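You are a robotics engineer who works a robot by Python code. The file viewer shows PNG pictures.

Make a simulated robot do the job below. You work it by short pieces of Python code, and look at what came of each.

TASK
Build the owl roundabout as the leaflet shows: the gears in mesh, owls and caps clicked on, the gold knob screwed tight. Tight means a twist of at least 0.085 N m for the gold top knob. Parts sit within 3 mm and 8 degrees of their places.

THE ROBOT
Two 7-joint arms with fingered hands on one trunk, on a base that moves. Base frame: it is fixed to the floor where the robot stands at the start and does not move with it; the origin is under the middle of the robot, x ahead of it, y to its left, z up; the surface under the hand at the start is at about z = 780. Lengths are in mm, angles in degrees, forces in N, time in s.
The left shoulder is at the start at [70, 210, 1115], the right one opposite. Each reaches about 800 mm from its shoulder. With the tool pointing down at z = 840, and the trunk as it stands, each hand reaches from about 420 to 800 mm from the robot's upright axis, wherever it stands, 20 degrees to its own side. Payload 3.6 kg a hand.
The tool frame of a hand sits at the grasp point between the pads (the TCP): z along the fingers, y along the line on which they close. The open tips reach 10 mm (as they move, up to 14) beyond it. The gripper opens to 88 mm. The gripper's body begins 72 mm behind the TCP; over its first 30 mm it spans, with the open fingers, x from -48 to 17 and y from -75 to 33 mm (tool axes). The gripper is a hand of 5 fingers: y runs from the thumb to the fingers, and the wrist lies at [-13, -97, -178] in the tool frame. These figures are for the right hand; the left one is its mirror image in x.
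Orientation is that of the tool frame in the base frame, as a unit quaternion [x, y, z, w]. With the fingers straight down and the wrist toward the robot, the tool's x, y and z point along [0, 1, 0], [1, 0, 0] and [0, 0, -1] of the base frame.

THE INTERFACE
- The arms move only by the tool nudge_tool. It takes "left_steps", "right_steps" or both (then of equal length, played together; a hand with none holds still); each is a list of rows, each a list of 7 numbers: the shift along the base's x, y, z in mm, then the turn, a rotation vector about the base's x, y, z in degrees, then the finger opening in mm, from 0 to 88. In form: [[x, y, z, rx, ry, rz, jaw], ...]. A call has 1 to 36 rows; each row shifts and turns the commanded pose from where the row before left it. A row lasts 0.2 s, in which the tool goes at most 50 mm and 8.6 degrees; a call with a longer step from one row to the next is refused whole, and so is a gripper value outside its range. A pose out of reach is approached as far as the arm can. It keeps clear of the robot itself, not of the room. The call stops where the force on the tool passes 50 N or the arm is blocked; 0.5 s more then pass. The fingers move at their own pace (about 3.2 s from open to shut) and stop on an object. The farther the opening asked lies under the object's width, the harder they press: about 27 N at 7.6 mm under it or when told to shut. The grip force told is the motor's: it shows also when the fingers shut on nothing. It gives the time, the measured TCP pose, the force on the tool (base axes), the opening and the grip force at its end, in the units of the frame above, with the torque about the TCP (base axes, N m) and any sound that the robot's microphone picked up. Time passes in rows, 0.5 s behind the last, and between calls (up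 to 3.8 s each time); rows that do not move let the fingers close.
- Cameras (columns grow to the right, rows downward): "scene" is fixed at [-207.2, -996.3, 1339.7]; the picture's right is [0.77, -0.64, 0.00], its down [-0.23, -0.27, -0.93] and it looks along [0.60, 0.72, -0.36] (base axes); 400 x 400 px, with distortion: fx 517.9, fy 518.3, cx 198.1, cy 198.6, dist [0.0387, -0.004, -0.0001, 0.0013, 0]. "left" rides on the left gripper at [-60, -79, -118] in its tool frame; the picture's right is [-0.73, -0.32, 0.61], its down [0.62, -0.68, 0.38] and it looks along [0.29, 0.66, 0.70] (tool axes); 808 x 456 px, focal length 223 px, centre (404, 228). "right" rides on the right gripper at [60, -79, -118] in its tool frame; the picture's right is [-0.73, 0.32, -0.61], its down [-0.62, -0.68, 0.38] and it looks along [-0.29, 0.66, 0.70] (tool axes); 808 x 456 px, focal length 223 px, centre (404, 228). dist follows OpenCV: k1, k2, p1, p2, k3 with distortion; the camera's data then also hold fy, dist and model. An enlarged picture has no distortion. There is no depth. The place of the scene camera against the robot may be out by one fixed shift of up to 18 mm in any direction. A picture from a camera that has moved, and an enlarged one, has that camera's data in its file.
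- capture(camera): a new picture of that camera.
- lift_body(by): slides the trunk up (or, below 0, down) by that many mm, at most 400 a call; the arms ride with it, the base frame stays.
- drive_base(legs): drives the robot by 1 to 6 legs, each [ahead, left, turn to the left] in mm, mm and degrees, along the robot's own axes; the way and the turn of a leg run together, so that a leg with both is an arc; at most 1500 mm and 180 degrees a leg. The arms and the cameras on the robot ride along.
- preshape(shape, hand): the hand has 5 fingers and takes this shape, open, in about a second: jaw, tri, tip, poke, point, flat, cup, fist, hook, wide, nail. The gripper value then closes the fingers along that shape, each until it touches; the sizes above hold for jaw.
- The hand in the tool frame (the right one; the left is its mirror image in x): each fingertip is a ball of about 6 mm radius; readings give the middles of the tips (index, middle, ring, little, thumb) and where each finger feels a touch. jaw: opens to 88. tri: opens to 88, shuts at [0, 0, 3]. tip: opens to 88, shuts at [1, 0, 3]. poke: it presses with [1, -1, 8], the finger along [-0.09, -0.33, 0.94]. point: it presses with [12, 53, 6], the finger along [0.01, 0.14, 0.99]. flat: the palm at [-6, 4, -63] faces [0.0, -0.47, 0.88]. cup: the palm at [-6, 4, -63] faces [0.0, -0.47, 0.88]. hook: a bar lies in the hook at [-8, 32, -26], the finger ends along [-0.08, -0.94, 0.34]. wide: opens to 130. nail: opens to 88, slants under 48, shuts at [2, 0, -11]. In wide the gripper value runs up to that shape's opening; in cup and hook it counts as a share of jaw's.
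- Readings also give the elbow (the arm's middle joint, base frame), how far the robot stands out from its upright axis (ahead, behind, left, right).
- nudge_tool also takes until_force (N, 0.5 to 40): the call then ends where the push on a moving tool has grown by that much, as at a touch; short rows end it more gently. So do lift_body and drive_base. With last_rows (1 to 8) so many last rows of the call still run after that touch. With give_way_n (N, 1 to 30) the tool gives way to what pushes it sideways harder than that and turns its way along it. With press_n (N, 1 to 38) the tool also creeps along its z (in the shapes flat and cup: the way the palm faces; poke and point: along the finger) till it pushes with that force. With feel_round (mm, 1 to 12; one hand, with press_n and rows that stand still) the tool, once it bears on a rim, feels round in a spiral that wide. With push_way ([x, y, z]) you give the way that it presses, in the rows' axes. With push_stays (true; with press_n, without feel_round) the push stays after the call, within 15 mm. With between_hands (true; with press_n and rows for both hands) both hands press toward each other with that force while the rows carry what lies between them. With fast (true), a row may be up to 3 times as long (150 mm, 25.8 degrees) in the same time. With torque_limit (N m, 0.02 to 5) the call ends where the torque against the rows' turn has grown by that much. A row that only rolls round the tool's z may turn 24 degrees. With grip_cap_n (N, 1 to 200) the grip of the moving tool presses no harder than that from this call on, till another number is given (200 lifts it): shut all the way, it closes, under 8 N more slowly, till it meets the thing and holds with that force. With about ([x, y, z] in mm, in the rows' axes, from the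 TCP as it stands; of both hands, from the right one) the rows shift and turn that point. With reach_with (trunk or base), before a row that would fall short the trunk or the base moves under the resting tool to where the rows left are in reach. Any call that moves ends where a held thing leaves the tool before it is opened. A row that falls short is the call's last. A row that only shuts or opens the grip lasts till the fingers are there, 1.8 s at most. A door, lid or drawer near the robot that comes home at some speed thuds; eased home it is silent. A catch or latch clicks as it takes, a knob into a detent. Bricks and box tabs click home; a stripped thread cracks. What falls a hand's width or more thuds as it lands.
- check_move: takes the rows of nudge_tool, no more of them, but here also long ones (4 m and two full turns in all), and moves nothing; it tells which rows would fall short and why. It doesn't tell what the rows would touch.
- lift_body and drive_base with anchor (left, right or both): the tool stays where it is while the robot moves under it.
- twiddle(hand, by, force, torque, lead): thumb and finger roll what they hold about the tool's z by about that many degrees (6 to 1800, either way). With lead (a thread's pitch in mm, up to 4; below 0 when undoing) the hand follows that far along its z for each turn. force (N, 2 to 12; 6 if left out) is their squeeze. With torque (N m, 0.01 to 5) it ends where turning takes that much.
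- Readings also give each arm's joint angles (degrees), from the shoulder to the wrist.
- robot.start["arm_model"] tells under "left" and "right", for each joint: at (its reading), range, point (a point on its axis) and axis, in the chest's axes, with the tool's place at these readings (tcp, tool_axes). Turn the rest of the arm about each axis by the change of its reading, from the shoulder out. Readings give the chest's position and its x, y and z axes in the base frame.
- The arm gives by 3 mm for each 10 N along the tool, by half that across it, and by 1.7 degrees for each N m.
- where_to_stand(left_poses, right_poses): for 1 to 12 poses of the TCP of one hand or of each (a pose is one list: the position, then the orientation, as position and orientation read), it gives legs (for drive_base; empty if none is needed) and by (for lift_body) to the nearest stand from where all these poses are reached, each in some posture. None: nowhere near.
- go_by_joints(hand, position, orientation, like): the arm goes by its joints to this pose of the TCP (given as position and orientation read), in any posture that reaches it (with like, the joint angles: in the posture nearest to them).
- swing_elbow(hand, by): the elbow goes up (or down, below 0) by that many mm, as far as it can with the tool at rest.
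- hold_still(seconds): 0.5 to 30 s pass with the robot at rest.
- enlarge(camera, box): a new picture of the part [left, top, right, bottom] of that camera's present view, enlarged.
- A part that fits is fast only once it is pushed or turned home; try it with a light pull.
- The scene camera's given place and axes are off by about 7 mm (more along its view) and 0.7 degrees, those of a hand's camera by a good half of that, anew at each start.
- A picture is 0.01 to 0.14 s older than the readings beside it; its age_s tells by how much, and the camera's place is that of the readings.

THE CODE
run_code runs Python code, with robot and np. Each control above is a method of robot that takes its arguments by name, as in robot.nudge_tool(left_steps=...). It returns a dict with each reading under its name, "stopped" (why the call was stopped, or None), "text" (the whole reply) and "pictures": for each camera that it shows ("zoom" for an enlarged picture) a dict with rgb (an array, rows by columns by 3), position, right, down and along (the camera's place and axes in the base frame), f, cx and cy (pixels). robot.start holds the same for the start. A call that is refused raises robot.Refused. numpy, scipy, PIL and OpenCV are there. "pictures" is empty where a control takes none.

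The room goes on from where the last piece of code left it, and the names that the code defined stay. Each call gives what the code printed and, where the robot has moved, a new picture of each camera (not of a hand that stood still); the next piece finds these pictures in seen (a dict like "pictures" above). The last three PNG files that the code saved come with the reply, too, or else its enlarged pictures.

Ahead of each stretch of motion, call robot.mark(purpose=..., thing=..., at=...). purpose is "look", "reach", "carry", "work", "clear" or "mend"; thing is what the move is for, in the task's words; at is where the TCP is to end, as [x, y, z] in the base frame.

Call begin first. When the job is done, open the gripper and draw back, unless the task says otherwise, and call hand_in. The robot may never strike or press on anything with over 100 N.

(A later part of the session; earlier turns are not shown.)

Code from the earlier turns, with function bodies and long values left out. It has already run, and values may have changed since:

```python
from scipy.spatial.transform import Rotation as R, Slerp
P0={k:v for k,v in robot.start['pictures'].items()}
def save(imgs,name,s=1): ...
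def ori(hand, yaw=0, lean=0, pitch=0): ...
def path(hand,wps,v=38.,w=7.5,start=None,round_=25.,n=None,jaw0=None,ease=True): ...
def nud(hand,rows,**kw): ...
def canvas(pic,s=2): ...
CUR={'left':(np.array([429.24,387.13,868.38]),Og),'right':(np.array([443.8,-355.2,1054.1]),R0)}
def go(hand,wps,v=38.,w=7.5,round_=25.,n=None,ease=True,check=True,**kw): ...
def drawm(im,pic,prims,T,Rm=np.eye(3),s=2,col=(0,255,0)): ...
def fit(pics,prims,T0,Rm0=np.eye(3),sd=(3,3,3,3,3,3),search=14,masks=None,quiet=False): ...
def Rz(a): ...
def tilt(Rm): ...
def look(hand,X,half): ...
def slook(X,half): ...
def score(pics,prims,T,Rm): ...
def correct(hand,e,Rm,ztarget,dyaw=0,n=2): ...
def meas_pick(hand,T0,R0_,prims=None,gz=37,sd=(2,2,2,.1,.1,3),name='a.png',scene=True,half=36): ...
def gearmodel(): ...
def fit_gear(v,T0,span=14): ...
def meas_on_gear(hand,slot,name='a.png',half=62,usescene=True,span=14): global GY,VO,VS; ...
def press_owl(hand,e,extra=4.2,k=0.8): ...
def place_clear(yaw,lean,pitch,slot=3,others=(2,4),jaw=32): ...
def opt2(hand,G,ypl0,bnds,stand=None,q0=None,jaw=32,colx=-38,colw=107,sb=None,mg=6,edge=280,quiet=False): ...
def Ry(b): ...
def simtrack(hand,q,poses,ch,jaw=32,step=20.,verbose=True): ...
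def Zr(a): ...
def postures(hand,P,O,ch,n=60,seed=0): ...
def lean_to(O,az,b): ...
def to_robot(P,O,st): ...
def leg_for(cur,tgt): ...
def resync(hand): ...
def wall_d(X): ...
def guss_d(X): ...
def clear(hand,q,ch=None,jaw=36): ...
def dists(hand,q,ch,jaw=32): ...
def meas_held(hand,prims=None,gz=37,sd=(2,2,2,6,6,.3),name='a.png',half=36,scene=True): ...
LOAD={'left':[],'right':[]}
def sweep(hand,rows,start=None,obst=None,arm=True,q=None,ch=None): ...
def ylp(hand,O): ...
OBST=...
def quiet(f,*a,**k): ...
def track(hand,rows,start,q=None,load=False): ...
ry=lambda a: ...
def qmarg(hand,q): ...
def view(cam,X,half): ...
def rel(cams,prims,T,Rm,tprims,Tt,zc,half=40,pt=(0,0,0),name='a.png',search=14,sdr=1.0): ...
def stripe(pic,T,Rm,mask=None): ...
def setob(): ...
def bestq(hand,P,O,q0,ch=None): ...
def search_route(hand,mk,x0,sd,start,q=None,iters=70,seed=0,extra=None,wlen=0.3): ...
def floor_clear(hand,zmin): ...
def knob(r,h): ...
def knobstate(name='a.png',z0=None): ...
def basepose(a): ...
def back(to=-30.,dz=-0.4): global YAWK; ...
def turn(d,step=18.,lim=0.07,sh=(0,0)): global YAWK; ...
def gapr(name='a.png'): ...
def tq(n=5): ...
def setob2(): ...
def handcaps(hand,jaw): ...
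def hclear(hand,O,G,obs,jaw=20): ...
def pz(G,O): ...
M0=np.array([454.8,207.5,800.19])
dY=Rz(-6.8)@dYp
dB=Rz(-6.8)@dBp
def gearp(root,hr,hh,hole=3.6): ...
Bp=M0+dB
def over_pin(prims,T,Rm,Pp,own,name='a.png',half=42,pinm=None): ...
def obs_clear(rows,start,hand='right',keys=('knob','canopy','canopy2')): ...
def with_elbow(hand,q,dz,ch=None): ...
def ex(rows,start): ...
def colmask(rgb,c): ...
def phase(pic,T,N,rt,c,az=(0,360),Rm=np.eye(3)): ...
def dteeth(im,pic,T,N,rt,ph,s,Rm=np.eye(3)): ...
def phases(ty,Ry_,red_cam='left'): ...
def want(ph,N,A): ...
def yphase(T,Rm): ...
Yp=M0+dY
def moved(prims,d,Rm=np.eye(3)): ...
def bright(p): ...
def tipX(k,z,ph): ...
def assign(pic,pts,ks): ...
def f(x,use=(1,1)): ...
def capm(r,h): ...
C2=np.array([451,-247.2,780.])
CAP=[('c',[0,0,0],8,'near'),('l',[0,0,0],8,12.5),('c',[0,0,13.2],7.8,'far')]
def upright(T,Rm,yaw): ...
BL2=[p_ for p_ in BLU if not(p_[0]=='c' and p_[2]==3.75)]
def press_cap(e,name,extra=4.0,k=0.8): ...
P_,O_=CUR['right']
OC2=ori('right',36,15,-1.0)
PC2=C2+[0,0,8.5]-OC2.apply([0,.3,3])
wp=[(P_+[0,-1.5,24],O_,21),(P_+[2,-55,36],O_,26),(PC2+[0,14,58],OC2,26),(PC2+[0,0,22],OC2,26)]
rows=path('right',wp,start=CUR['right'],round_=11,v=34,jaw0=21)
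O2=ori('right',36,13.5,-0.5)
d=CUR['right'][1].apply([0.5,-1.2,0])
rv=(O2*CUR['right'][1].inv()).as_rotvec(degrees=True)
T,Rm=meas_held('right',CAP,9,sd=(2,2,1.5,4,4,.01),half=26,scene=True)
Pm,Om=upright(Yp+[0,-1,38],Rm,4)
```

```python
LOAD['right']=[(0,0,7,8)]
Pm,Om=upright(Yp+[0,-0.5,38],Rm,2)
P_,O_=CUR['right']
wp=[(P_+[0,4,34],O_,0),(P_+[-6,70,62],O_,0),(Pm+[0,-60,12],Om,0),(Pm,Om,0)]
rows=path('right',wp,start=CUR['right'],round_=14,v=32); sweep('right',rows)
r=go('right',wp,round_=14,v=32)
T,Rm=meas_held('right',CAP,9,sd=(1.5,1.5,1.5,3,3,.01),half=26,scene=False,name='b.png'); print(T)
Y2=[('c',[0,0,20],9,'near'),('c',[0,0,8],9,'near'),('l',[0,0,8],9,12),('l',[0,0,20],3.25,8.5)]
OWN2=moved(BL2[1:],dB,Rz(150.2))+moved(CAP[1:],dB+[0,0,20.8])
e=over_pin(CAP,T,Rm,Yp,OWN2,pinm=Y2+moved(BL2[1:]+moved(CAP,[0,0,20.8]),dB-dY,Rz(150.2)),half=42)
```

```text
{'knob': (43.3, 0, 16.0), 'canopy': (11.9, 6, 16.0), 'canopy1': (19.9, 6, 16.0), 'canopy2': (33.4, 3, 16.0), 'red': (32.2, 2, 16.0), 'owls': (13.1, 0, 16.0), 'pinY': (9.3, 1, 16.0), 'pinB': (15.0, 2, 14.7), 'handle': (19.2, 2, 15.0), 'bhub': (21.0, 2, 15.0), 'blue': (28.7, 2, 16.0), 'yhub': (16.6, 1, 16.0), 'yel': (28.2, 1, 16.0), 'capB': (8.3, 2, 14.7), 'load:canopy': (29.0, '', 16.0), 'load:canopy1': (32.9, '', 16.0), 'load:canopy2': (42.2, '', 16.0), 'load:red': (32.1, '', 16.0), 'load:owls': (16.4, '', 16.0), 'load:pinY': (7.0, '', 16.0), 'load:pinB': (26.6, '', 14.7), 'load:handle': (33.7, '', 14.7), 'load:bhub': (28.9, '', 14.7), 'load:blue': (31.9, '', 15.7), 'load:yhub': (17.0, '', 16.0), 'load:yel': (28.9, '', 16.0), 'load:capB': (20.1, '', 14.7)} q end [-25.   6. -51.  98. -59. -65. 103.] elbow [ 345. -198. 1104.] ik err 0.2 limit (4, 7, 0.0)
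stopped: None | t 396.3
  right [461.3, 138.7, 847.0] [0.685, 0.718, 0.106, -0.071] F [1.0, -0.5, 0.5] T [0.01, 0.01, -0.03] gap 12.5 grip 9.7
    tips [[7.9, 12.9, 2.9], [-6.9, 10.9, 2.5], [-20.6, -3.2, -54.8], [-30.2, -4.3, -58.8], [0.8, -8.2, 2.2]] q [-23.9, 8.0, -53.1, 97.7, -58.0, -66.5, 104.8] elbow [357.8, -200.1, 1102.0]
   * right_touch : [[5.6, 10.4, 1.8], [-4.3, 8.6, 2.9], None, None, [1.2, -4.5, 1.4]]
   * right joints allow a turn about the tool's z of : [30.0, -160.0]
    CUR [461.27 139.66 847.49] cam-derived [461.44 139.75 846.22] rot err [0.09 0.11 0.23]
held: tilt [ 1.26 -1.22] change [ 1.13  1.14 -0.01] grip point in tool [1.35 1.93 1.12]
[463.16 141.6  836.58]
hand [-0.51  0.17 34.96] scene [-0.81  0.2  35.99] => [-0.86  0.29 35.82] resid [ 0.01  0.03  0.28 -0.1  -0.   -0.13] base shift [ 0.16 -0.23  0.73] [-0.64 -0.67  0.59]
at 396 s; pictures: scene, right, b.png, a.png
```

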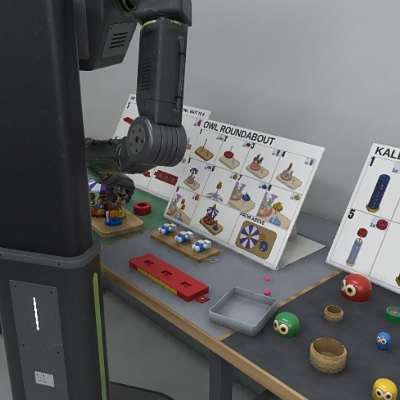

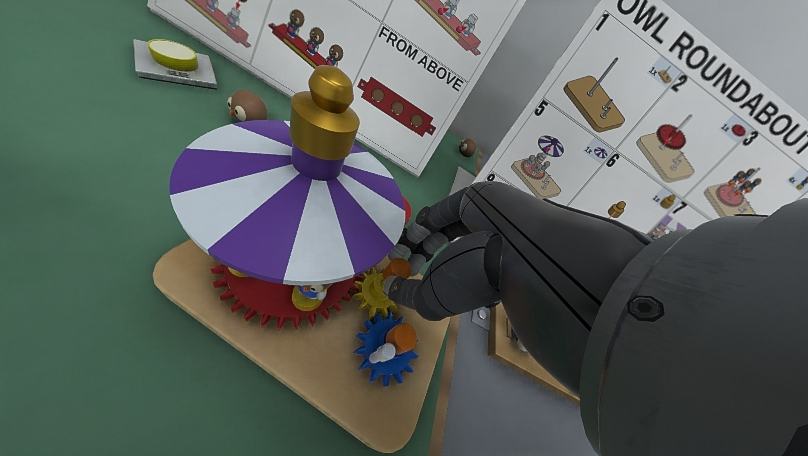

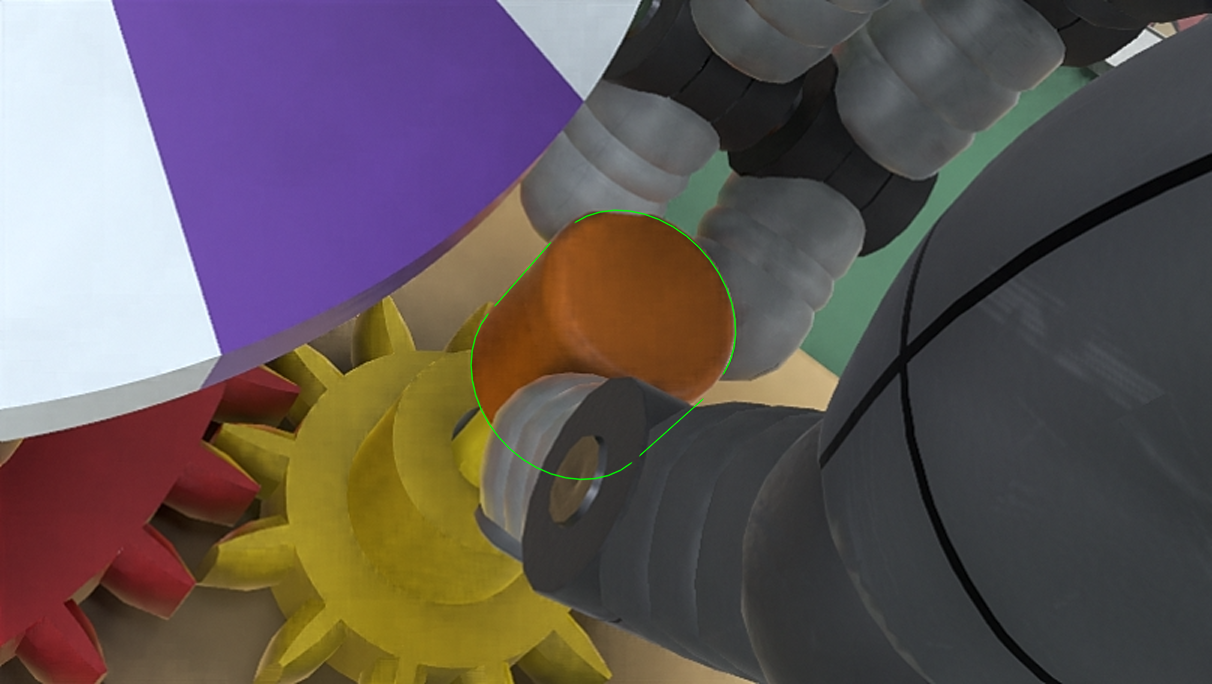

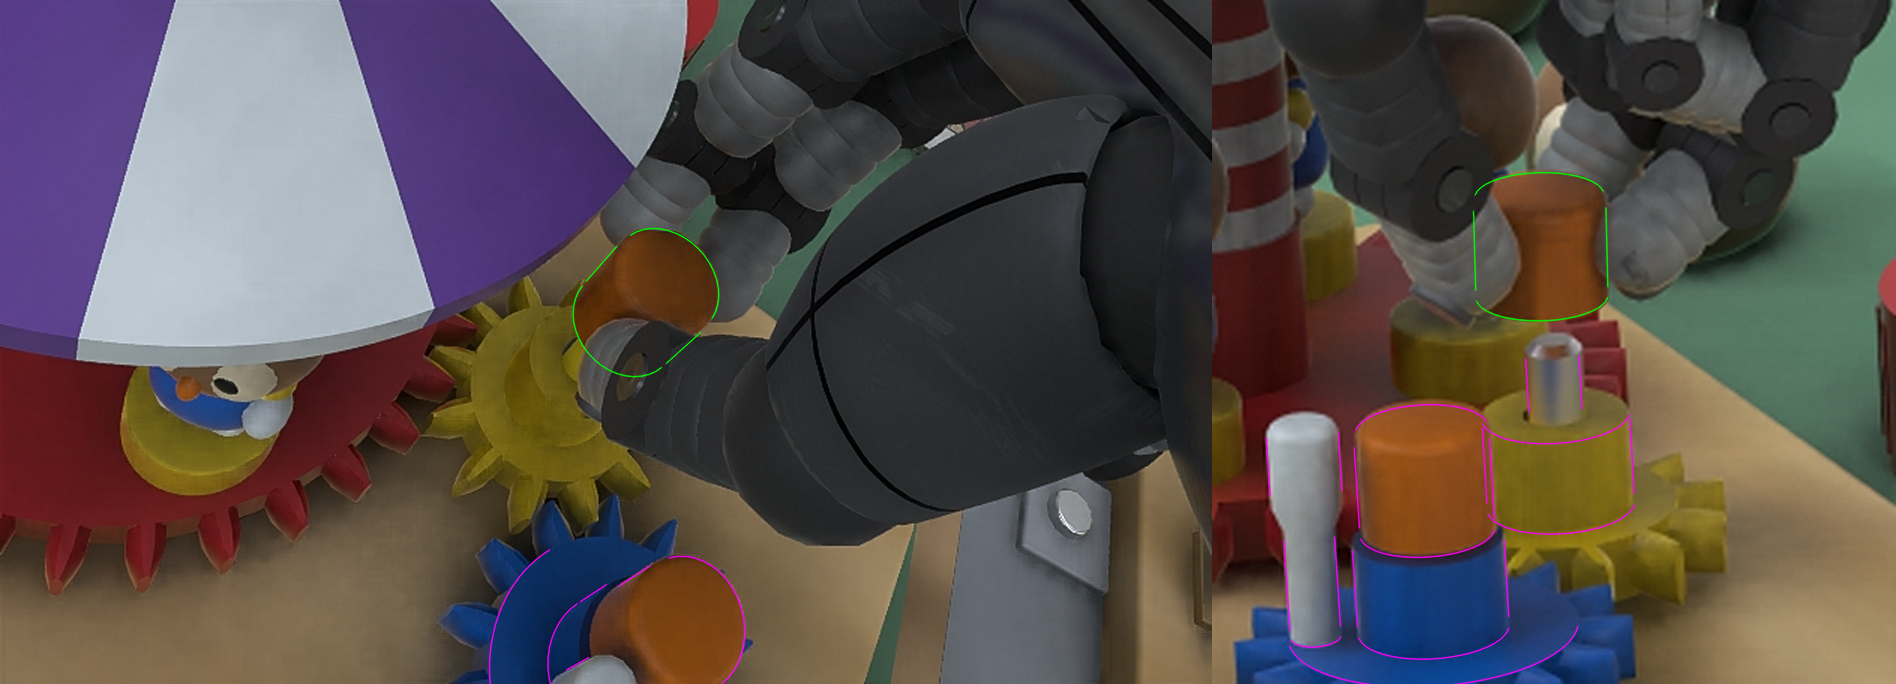

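```python
r=correct('right',np.array([-0.75,0.3,35.8]),Rm,32.2)
T,Rm=meas_held('right',CAP,9,sd=(1,1,1,1.5,1.5,.01),half=26,scene=False,name='b.png'); print(T)
PM2=Y2[:3]+moved(BL2[1:]+moved(CAP,[0,0,20.8]),dB-dY,Rz(150.2))
e=over_pin(CAP,T,Rm,Yp,OWN2,pinm=PM2,half=42)
```

```text
stopped: None | t 397.2
  right [462.5, 138.5, 843.1] [0.686, 0.717, 0.107, -0.054] F [0.9, 0.2, 0.6] T [-0.02, 0.03, -0.01] gap 12.5 grip 9.7
    tips [[7.9, 12.9, 2.9], [-6.9, 10.9, 2.5], [-20.6, -3.2, -54.8], [-30.2, -4.3, -58.8], [0.8, -8.2, 2.2]] q [-23.7, 7.0, -53.2, 96.0, -59.9, -67.6, 105.2] elbow [355.8, -194.8, 1100.7]
   * right_touch : [[5.7, 10.6, 1.9], [-4.1, 7.8, 2.3], None, None, [1.2, -4.9, 1.3]]
   * right joints allow a turn about the tool's z of : [30.0, -160.0]
    CUR [461.81 139.56 843.89] cam-derived [462.09 138.91 843.98] rot err [-0.08 -0.12 -0.12]
held: tilt [ 4.69 -0.61] change [0.78 4.92 0.03] grip point in tool [0.97 2.7  1.79]
[464.12 140.45 833.71]
hand [ 0.98 -1.38 31.7 ] scene [ 0.33 -0.77 32.53] => [ 0.26 -1.13 32.65] resid [-0.23  0.1   0.2   0.1  -0.07 -0.01] base shift [-0.29  0.18  1.1 ] [-0.97 -1.29  0.9 ]
at 397 s; pictures: scene, right, b.png, a.png
```

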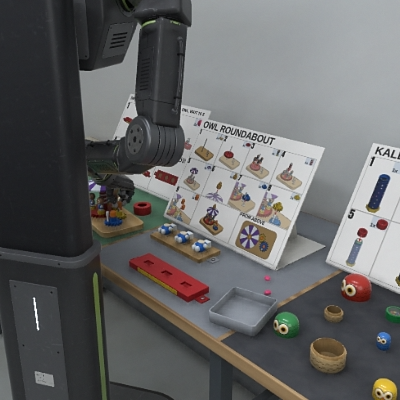

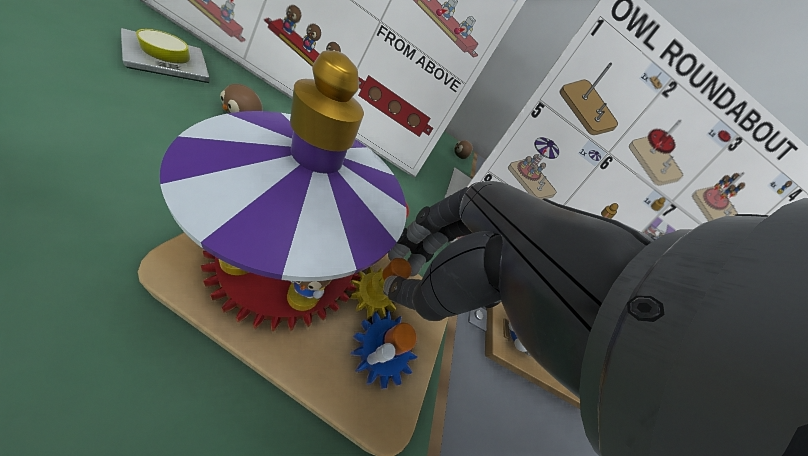

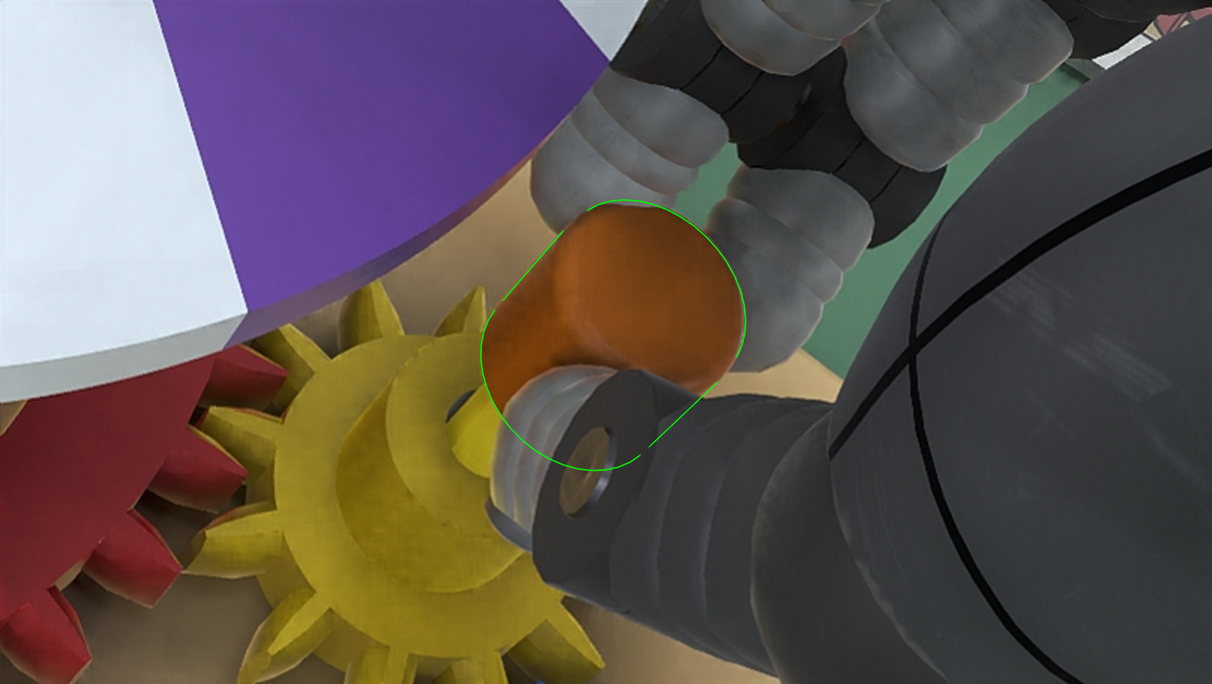

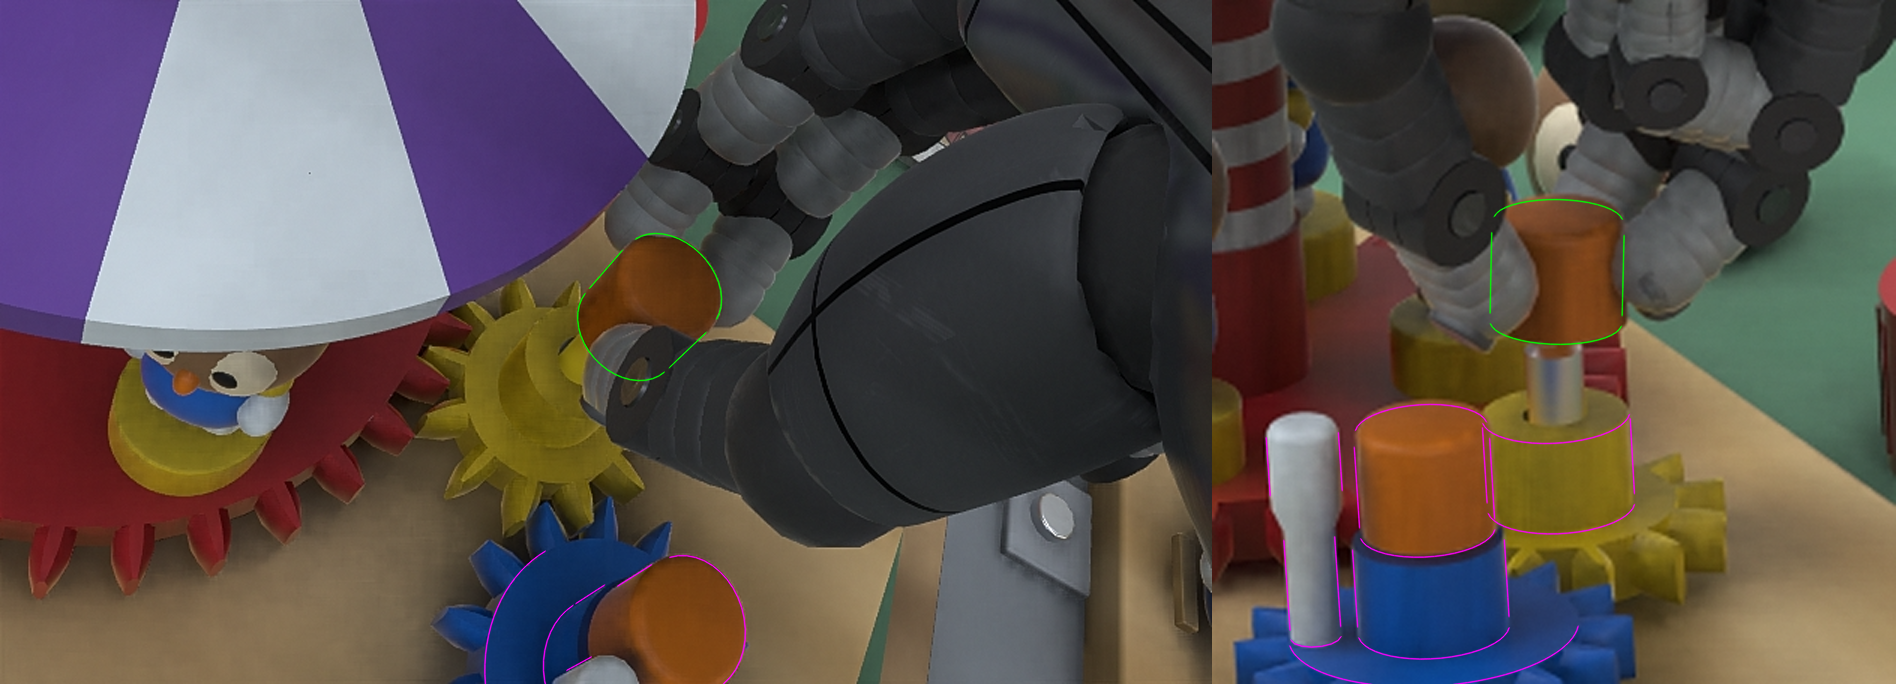

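```python
sy=bright(slook(T+[0,0,2],16)); res_=[]
for tx in (0,2.5,5):
    R0_=R.from_euler('y',tx,degrees=True).as_matrix()
    Ts,Rs=fit(sy,CAP,T,R0_,sd=(2,2,2,3,3,.01),search=25,quiet=True); res_.append((score([sy],CAP,Ts,Rs),Ts,Rs)); print(tx,tilt(Rs),round(res_[-1][0],1))
_,Ts,Rs=max(res_,key=lambda x:x[0]); a=canvas(sy,2.2); b=a.copy(); drawm(b,sy,CAP,Ts,Rs,s=2.2); save([a,b],'a.png')
```

```text
0 [-0.52 -1.84] 130.2
2.5 [-0.3  -2.05] 130.6
5 [ 0.6  -2.34] 135.5
at 397 s; pictures: a.png
```

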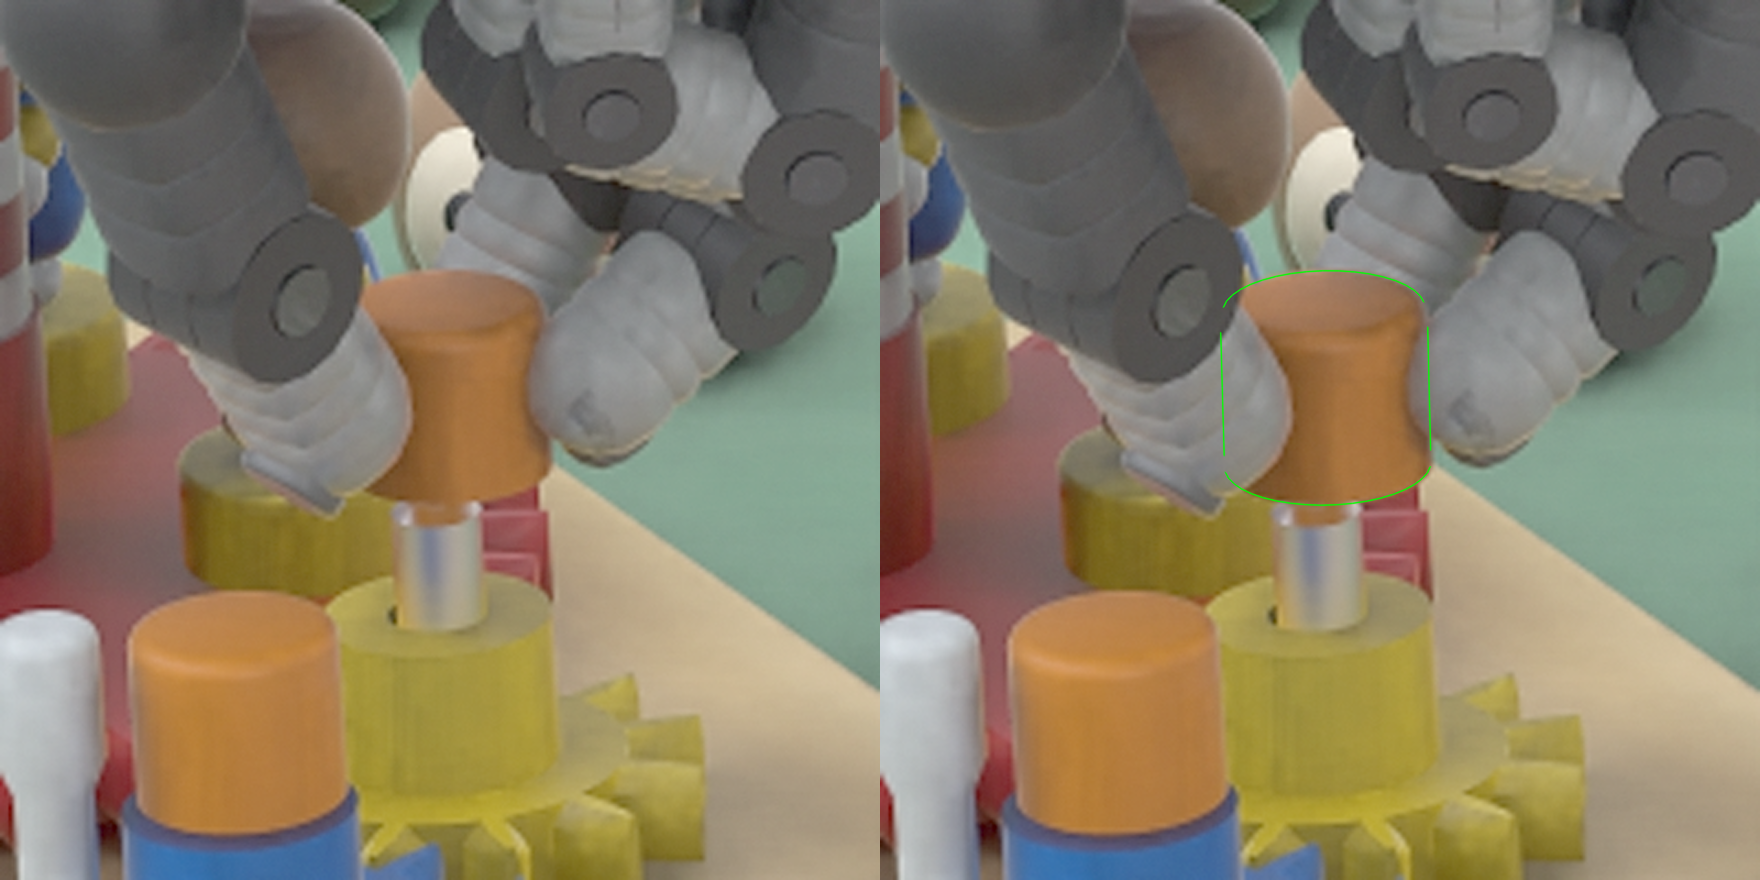

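```python
r=press_cap(np.array([0.4,-1.1,11.6]),'second orange cap',extra=3.7)
save([canvas(bright(look('right',Yp+[0,0,25],28)),1.5),canvas(bright(slook(Yp+[0,0,25],16)),1.71)[:684]],'a.png')
```

```text
stopped: None | t 400.3
  right [461.4, 140.8, 830.2] [0.686, 0.717, 0.109, -0.054] F [0.6, -0.5, 7.6] T [0.05, -0.02, 0.0] gap 12.5 grip 13.7
    tips [[7.5, 12.5, 3.2], [-6.9, 10.9, 2.5], [-20.6, -3.2, -54.8], [-30.2, -4.3, -58.8], [2.1, -8.1, 1.5]] q [-22.9, 6.4, -53.1, 92.7, -60.7, -66.2, 107.4] elbow [355.9, -192.2, 1095.3]
   * right_touch : [[4.4, 11.1, 2.4], [-3.9, 7.9, 4.9], None, None, [2.1, -4.5, 2.5]]
   * right joints allow a turn about the tool's z of : [30.0, -160.0]
at 400 s; pictures: scene, right, a.png
```

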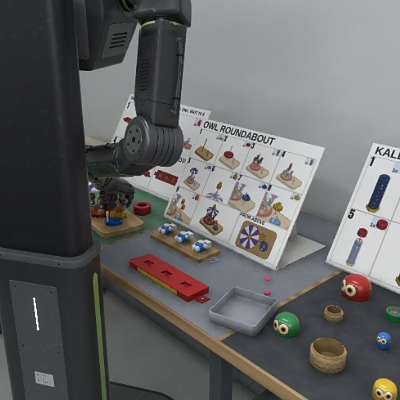

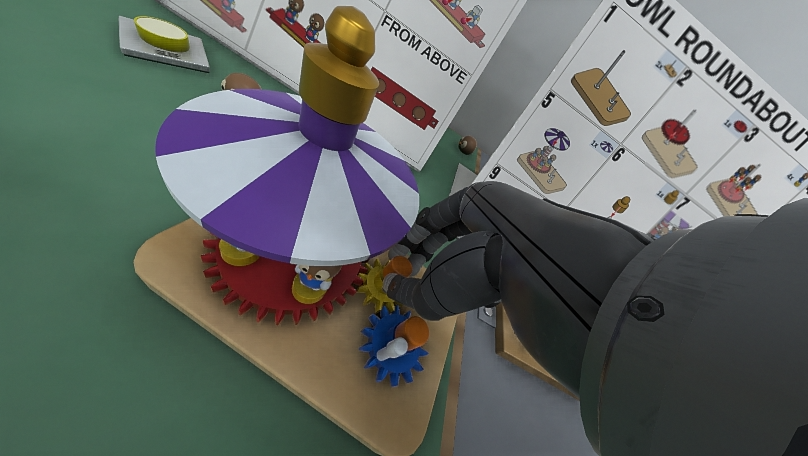

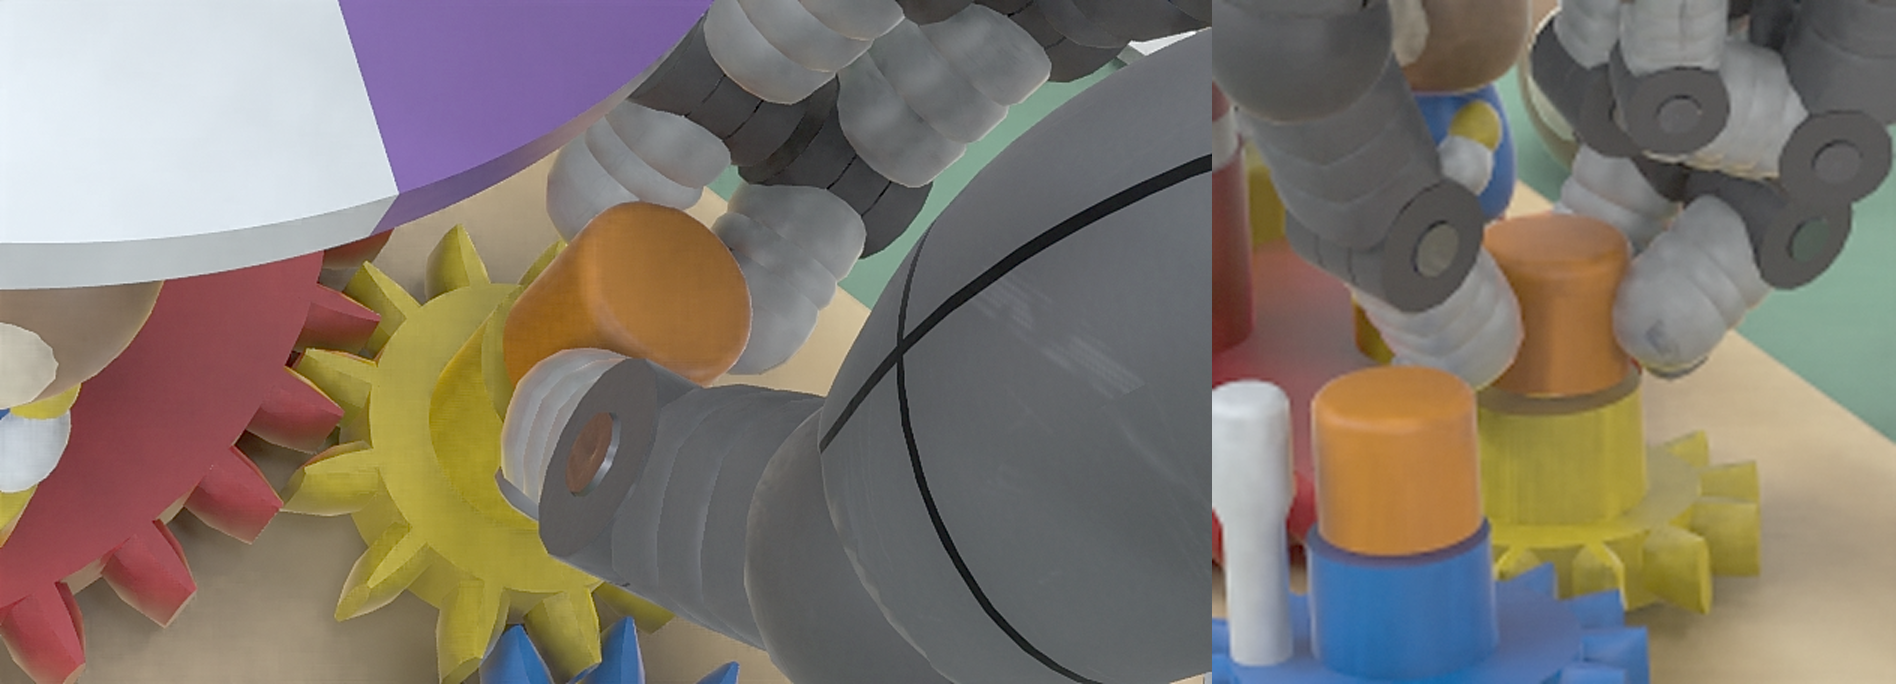

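```python
r=nud('right',[[0,0,-0.6,0,0,0,0]]*3,until_force=6); resync('right')
save([canvas(bright(look('right',Yp+[0,0,25],28)),1.5),canvas(bright(slook(Yp+[0,0,25],16)),1.71)[:684]],'a.png')
```

```text
stopped: None | t 401.2
  right [462.2, 139.6, 830.0] [0.688, 0.715, 0.109, -0.053] F [2.0, -1.5, 10.4] T [0.01, -0.05, 0.02] gap 13.1 grip 13.6
    tips [[7.0, 13.7, 3.3], [-6.9, 10.9, 2.5], [-20.6, -3.2, -54.8], [-30.2, -4.3, -58.8], [2.1, -8.1, 1.5]] q [-22.9, 6.2, -53.1, 92.2, -60.9, -66.1, 107.7] elbow [357.4, -190.2, 1099.6]
   * right_touch : [[5.4, 11.7, 3.1], [-4.5, 8.4, 5.2], None, None, [1.9, -3.7, 2.1]]
   * right joints allow a turn about the tool's z of : [30.0, -160.0]
   * heard : snap
at 401 s; pictures: scene, a.png
```

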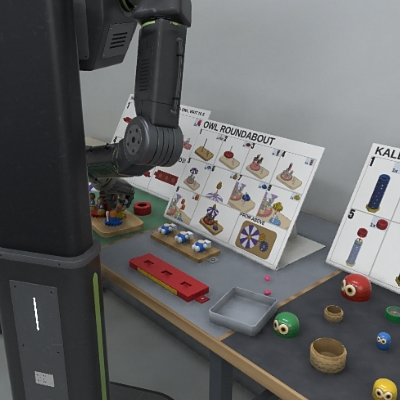

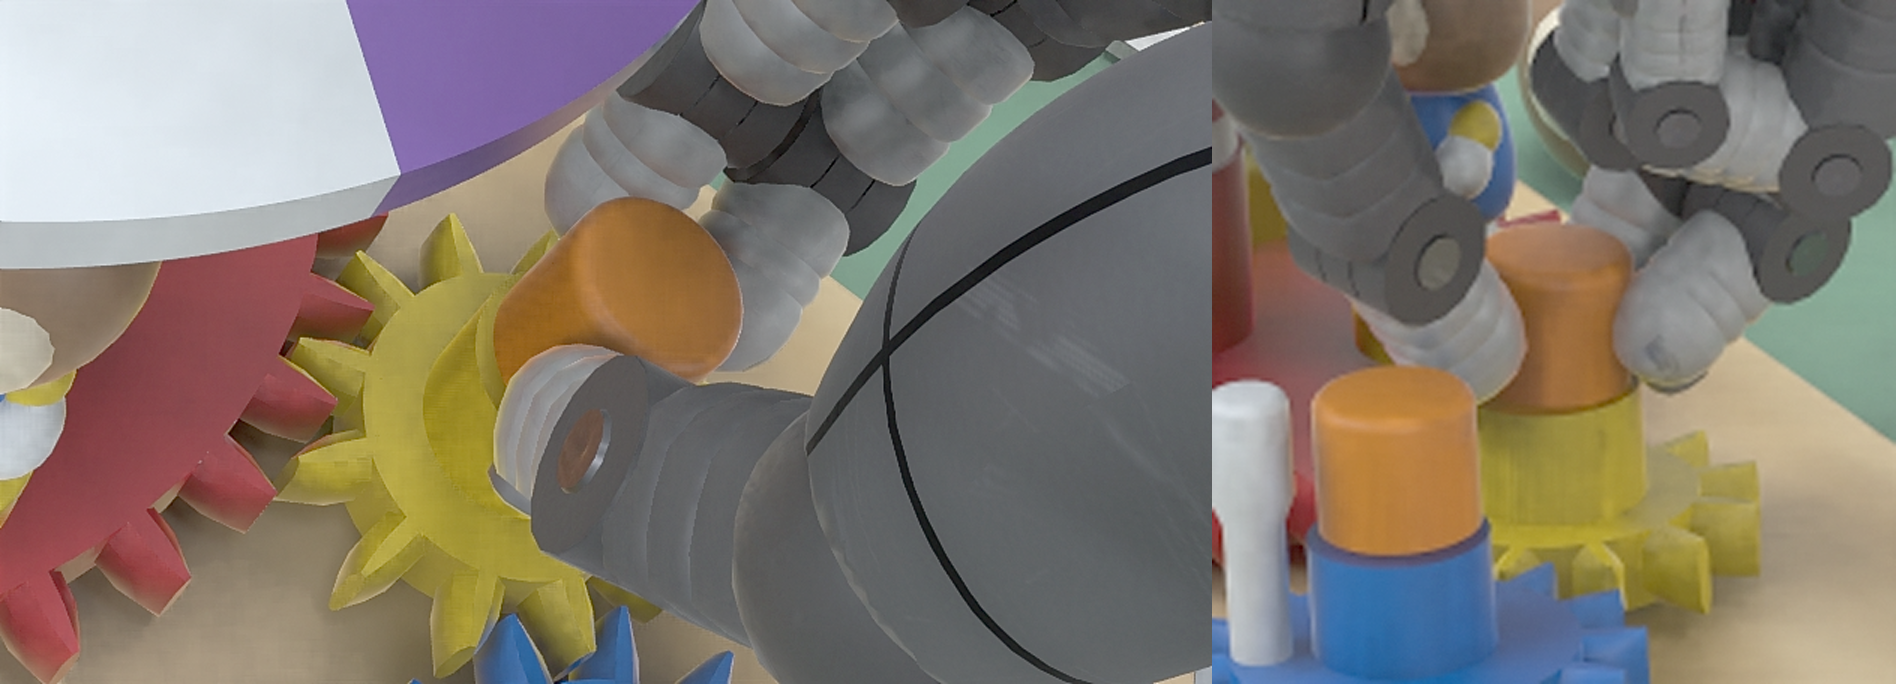

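```python
r=nud('right',[[0,0,2.4,0,0,0,0],[0,0,1.9,0,0,0,0],[0,0,1.2,0,0,0,0],[0,0,0,0,0,0,0],[0,0,0,0,0,0,0]]); resync('right')
save([canvas(bright(look('right',Yp+[0,0,25],28)),1.5),canvas(bright(slook(Yp+[0,0,25],16)),1.71)[:684]],'a.png')
```

```text
stopped: None | t 402.8
  right [461.5, 140.2, 831.3] [0.687, 0.716, 0.107, -0.053] F [-0.9, 2.2, -3.9] T [0.01, 0.01, 0.04] gap 12.3 grip 14.4
    tips [[8.4, 12.3, 3.2], [-7.5, 11.9, 1.9], [-20.6, -3.2, -54.8], [-30.2, -4.3, -58.8], [0.0, -8.7, 3.1]] q [-23.0, 6.3, -53.0, 92.9, -60.5, -66.2, 107.1] elbow [357.0, -189.2, 1098.5]
   * left_mean force : [-0.21, 0.21, -0.21]
   * right_mean force : [-0.45, 0.04, -3.15]
   * right_touch : [[6.1, 8.6, 2.0], [-5.1, 8.0, 4.2], None, None, [0.6, -4.1, 1.4]]
   * right joints allow a turn about the tool's z of : [30.0, -160.0]
at 403 s; pictures: scene, a.png
```

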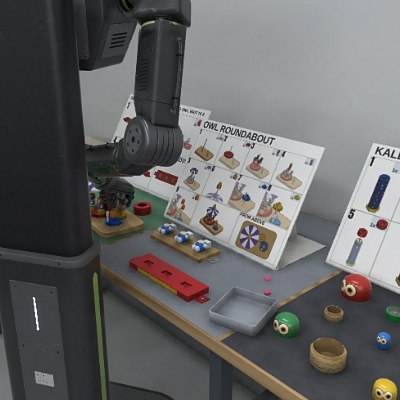

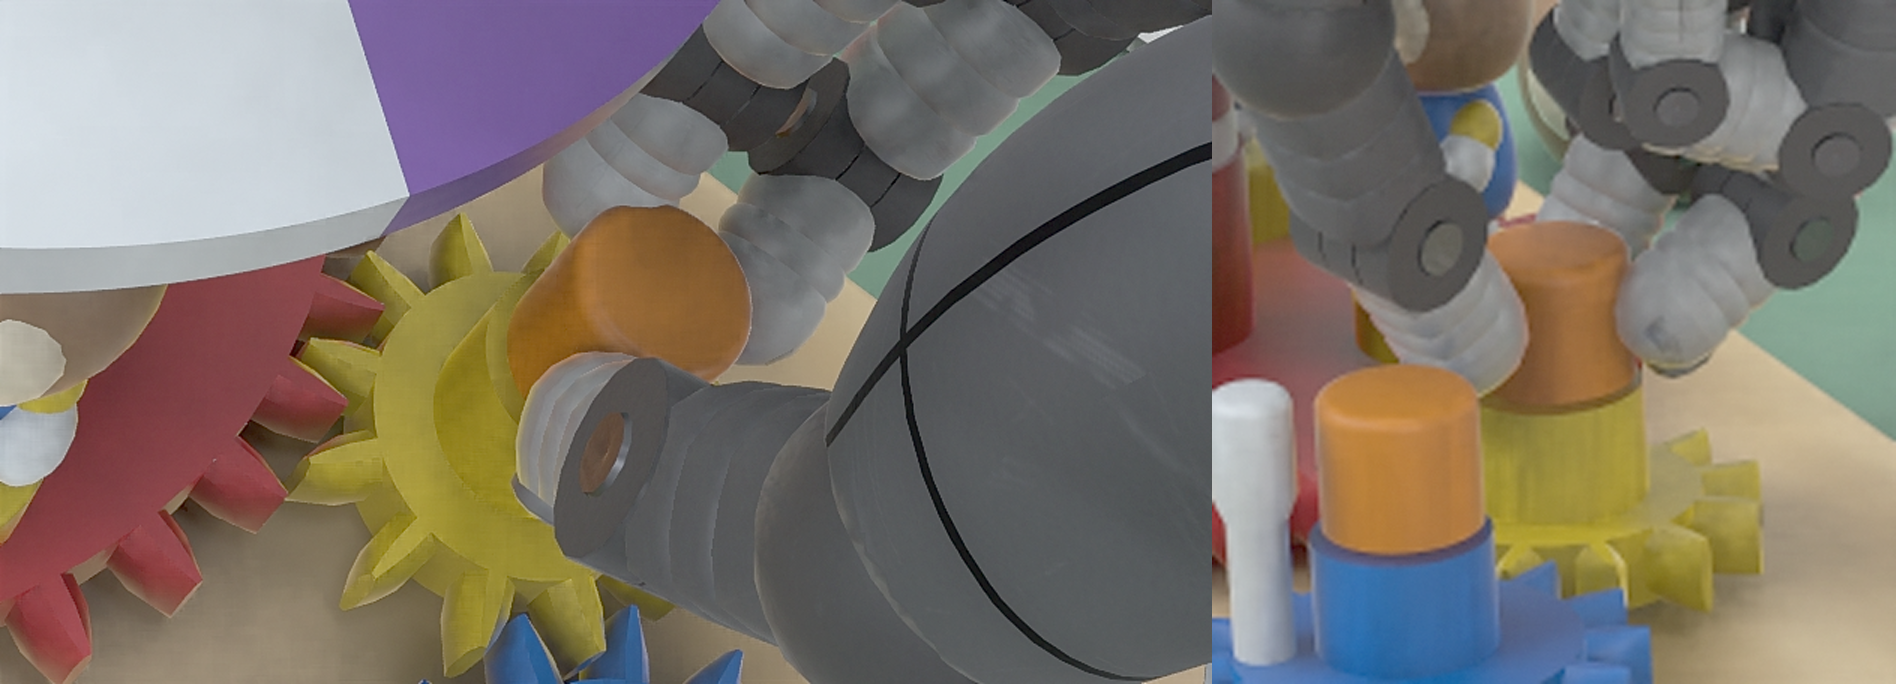

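```python
LOAD['right']=[]; OBST['capY']=(Yp[:2],8,835)
P_,O_=CUR['right']; PE=np.array([462,-5,905.]); OE=ori('right',32,12,2)
wp=[(P_+[0.5,-1.5,23],O_,24),(P_+[2,-58,38],O_,30),(PE,OE,60)]
rows=path('right',wp,start=CUR['right'],round_=10,v=26,jaw0=24); sweep('right',rows)
robot.mark(purpose="clear",thing="second orange cap",at=[float(x) for x in PE])
r=nud('right',[[0,0,-0.8,0,0,0,0],[0,0,0,0,0,0,24]]); CUR['right']=(P_-[0,0,.5],O_)
r=go('right',wp,round_=10,v=26)
save([canvas(bright(slook(M0+[0,-35,60],92)),2.0),canvas(bright(look('left',M0+[0,-25,50],105)),1.755)[:800,300:1100]],'a.png')
save(canvas(bright(look('right',M0+[0,-45,45],85)),1.7),'b.png')
c=robot.capture(camera='scene')['pictures']['scene']; save([P0['scene'],c],'c.png',2)
```

```text
{'canopy': (13.1, 6, 1.0), 'canopy1': (21.0, 6, 1.0), 'canopy2': (33.7, 10, 0.0), 'red': (17.9, 2, 0.0), 'owls': (14.8, 0, 0.0), 'pinY': (6.9, 0, 0.0), 'pinB': (9.4, 5, 0.0), 'handle': (5.0, 5, 0.0), 'bhub': (9.4, 2, 0.0), 'blue': (11.3, 2, 0.0), 'yhub': (4.9, 1, 0.0), 'yel': (11.3, 2, 0.0), 'capB': (2.7, 5, 0.0), 'capY': (2.1, 0, 0.0)} q end [-35.  48. -54. 127. -47. -53.  94.] elbow [ 455. -361. 1195.] ik err 0.2 limit (12, 6, 2.7)
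stopped: None | t 404.6
  right [461.6, 138.8, 832.4] [0.687, 0.716, 0.107, -0.054] F [-0.2, -0.2, -0.1] T [0.01, -0.01, 0.02] gap 25.3 grip 0.1
    tips [[7.9, 18.6, 2.6], [-8.2, 17.1, 3.2], [-21.0, -6.4, -47.0], [-29.4, -6.9, -50.9], [-0.2, -18.2, 2.4]] q [-23.1, 6.4, -52.9, 93.1, -60.5, -66.3, 106.9] elbow [356.6, -189.8, 1096.3]
   * right joints allow a turn about the tool's z of : [30.0, -160.0]
stopped: None | t 407.2
  right [460.8, -5.6, 905.5] [0.478, 0.872, 0.065, -0.082] F [0.6, 0.4, 0.6] T [-0.01, 0.01, -0.01] gap 57.7 grip 0.0
    tips [[7.8, 34.5, 2.8], [-8.1, 36.6, 3.0], [-21.0, -6.4, -47.0], [-29.4, -6.9, -50.9], [-0.3, -36.9, 1.6]] q [-36.3, 46.9, -52.0, 127.2, -47.7, -51.8, 92.2] elbow [449.3, -365.8, 1196.5]
   * right joints allow a turn about the tool's z of : [70.0, -110.0]
    CUR [462.  -5. 905.] cam-derived [461.98  -5.6  906.06] rot err [-0.1   0.17  0.39]
at 407 s; pictures: scene, right, a.png, b.png, c.png
```

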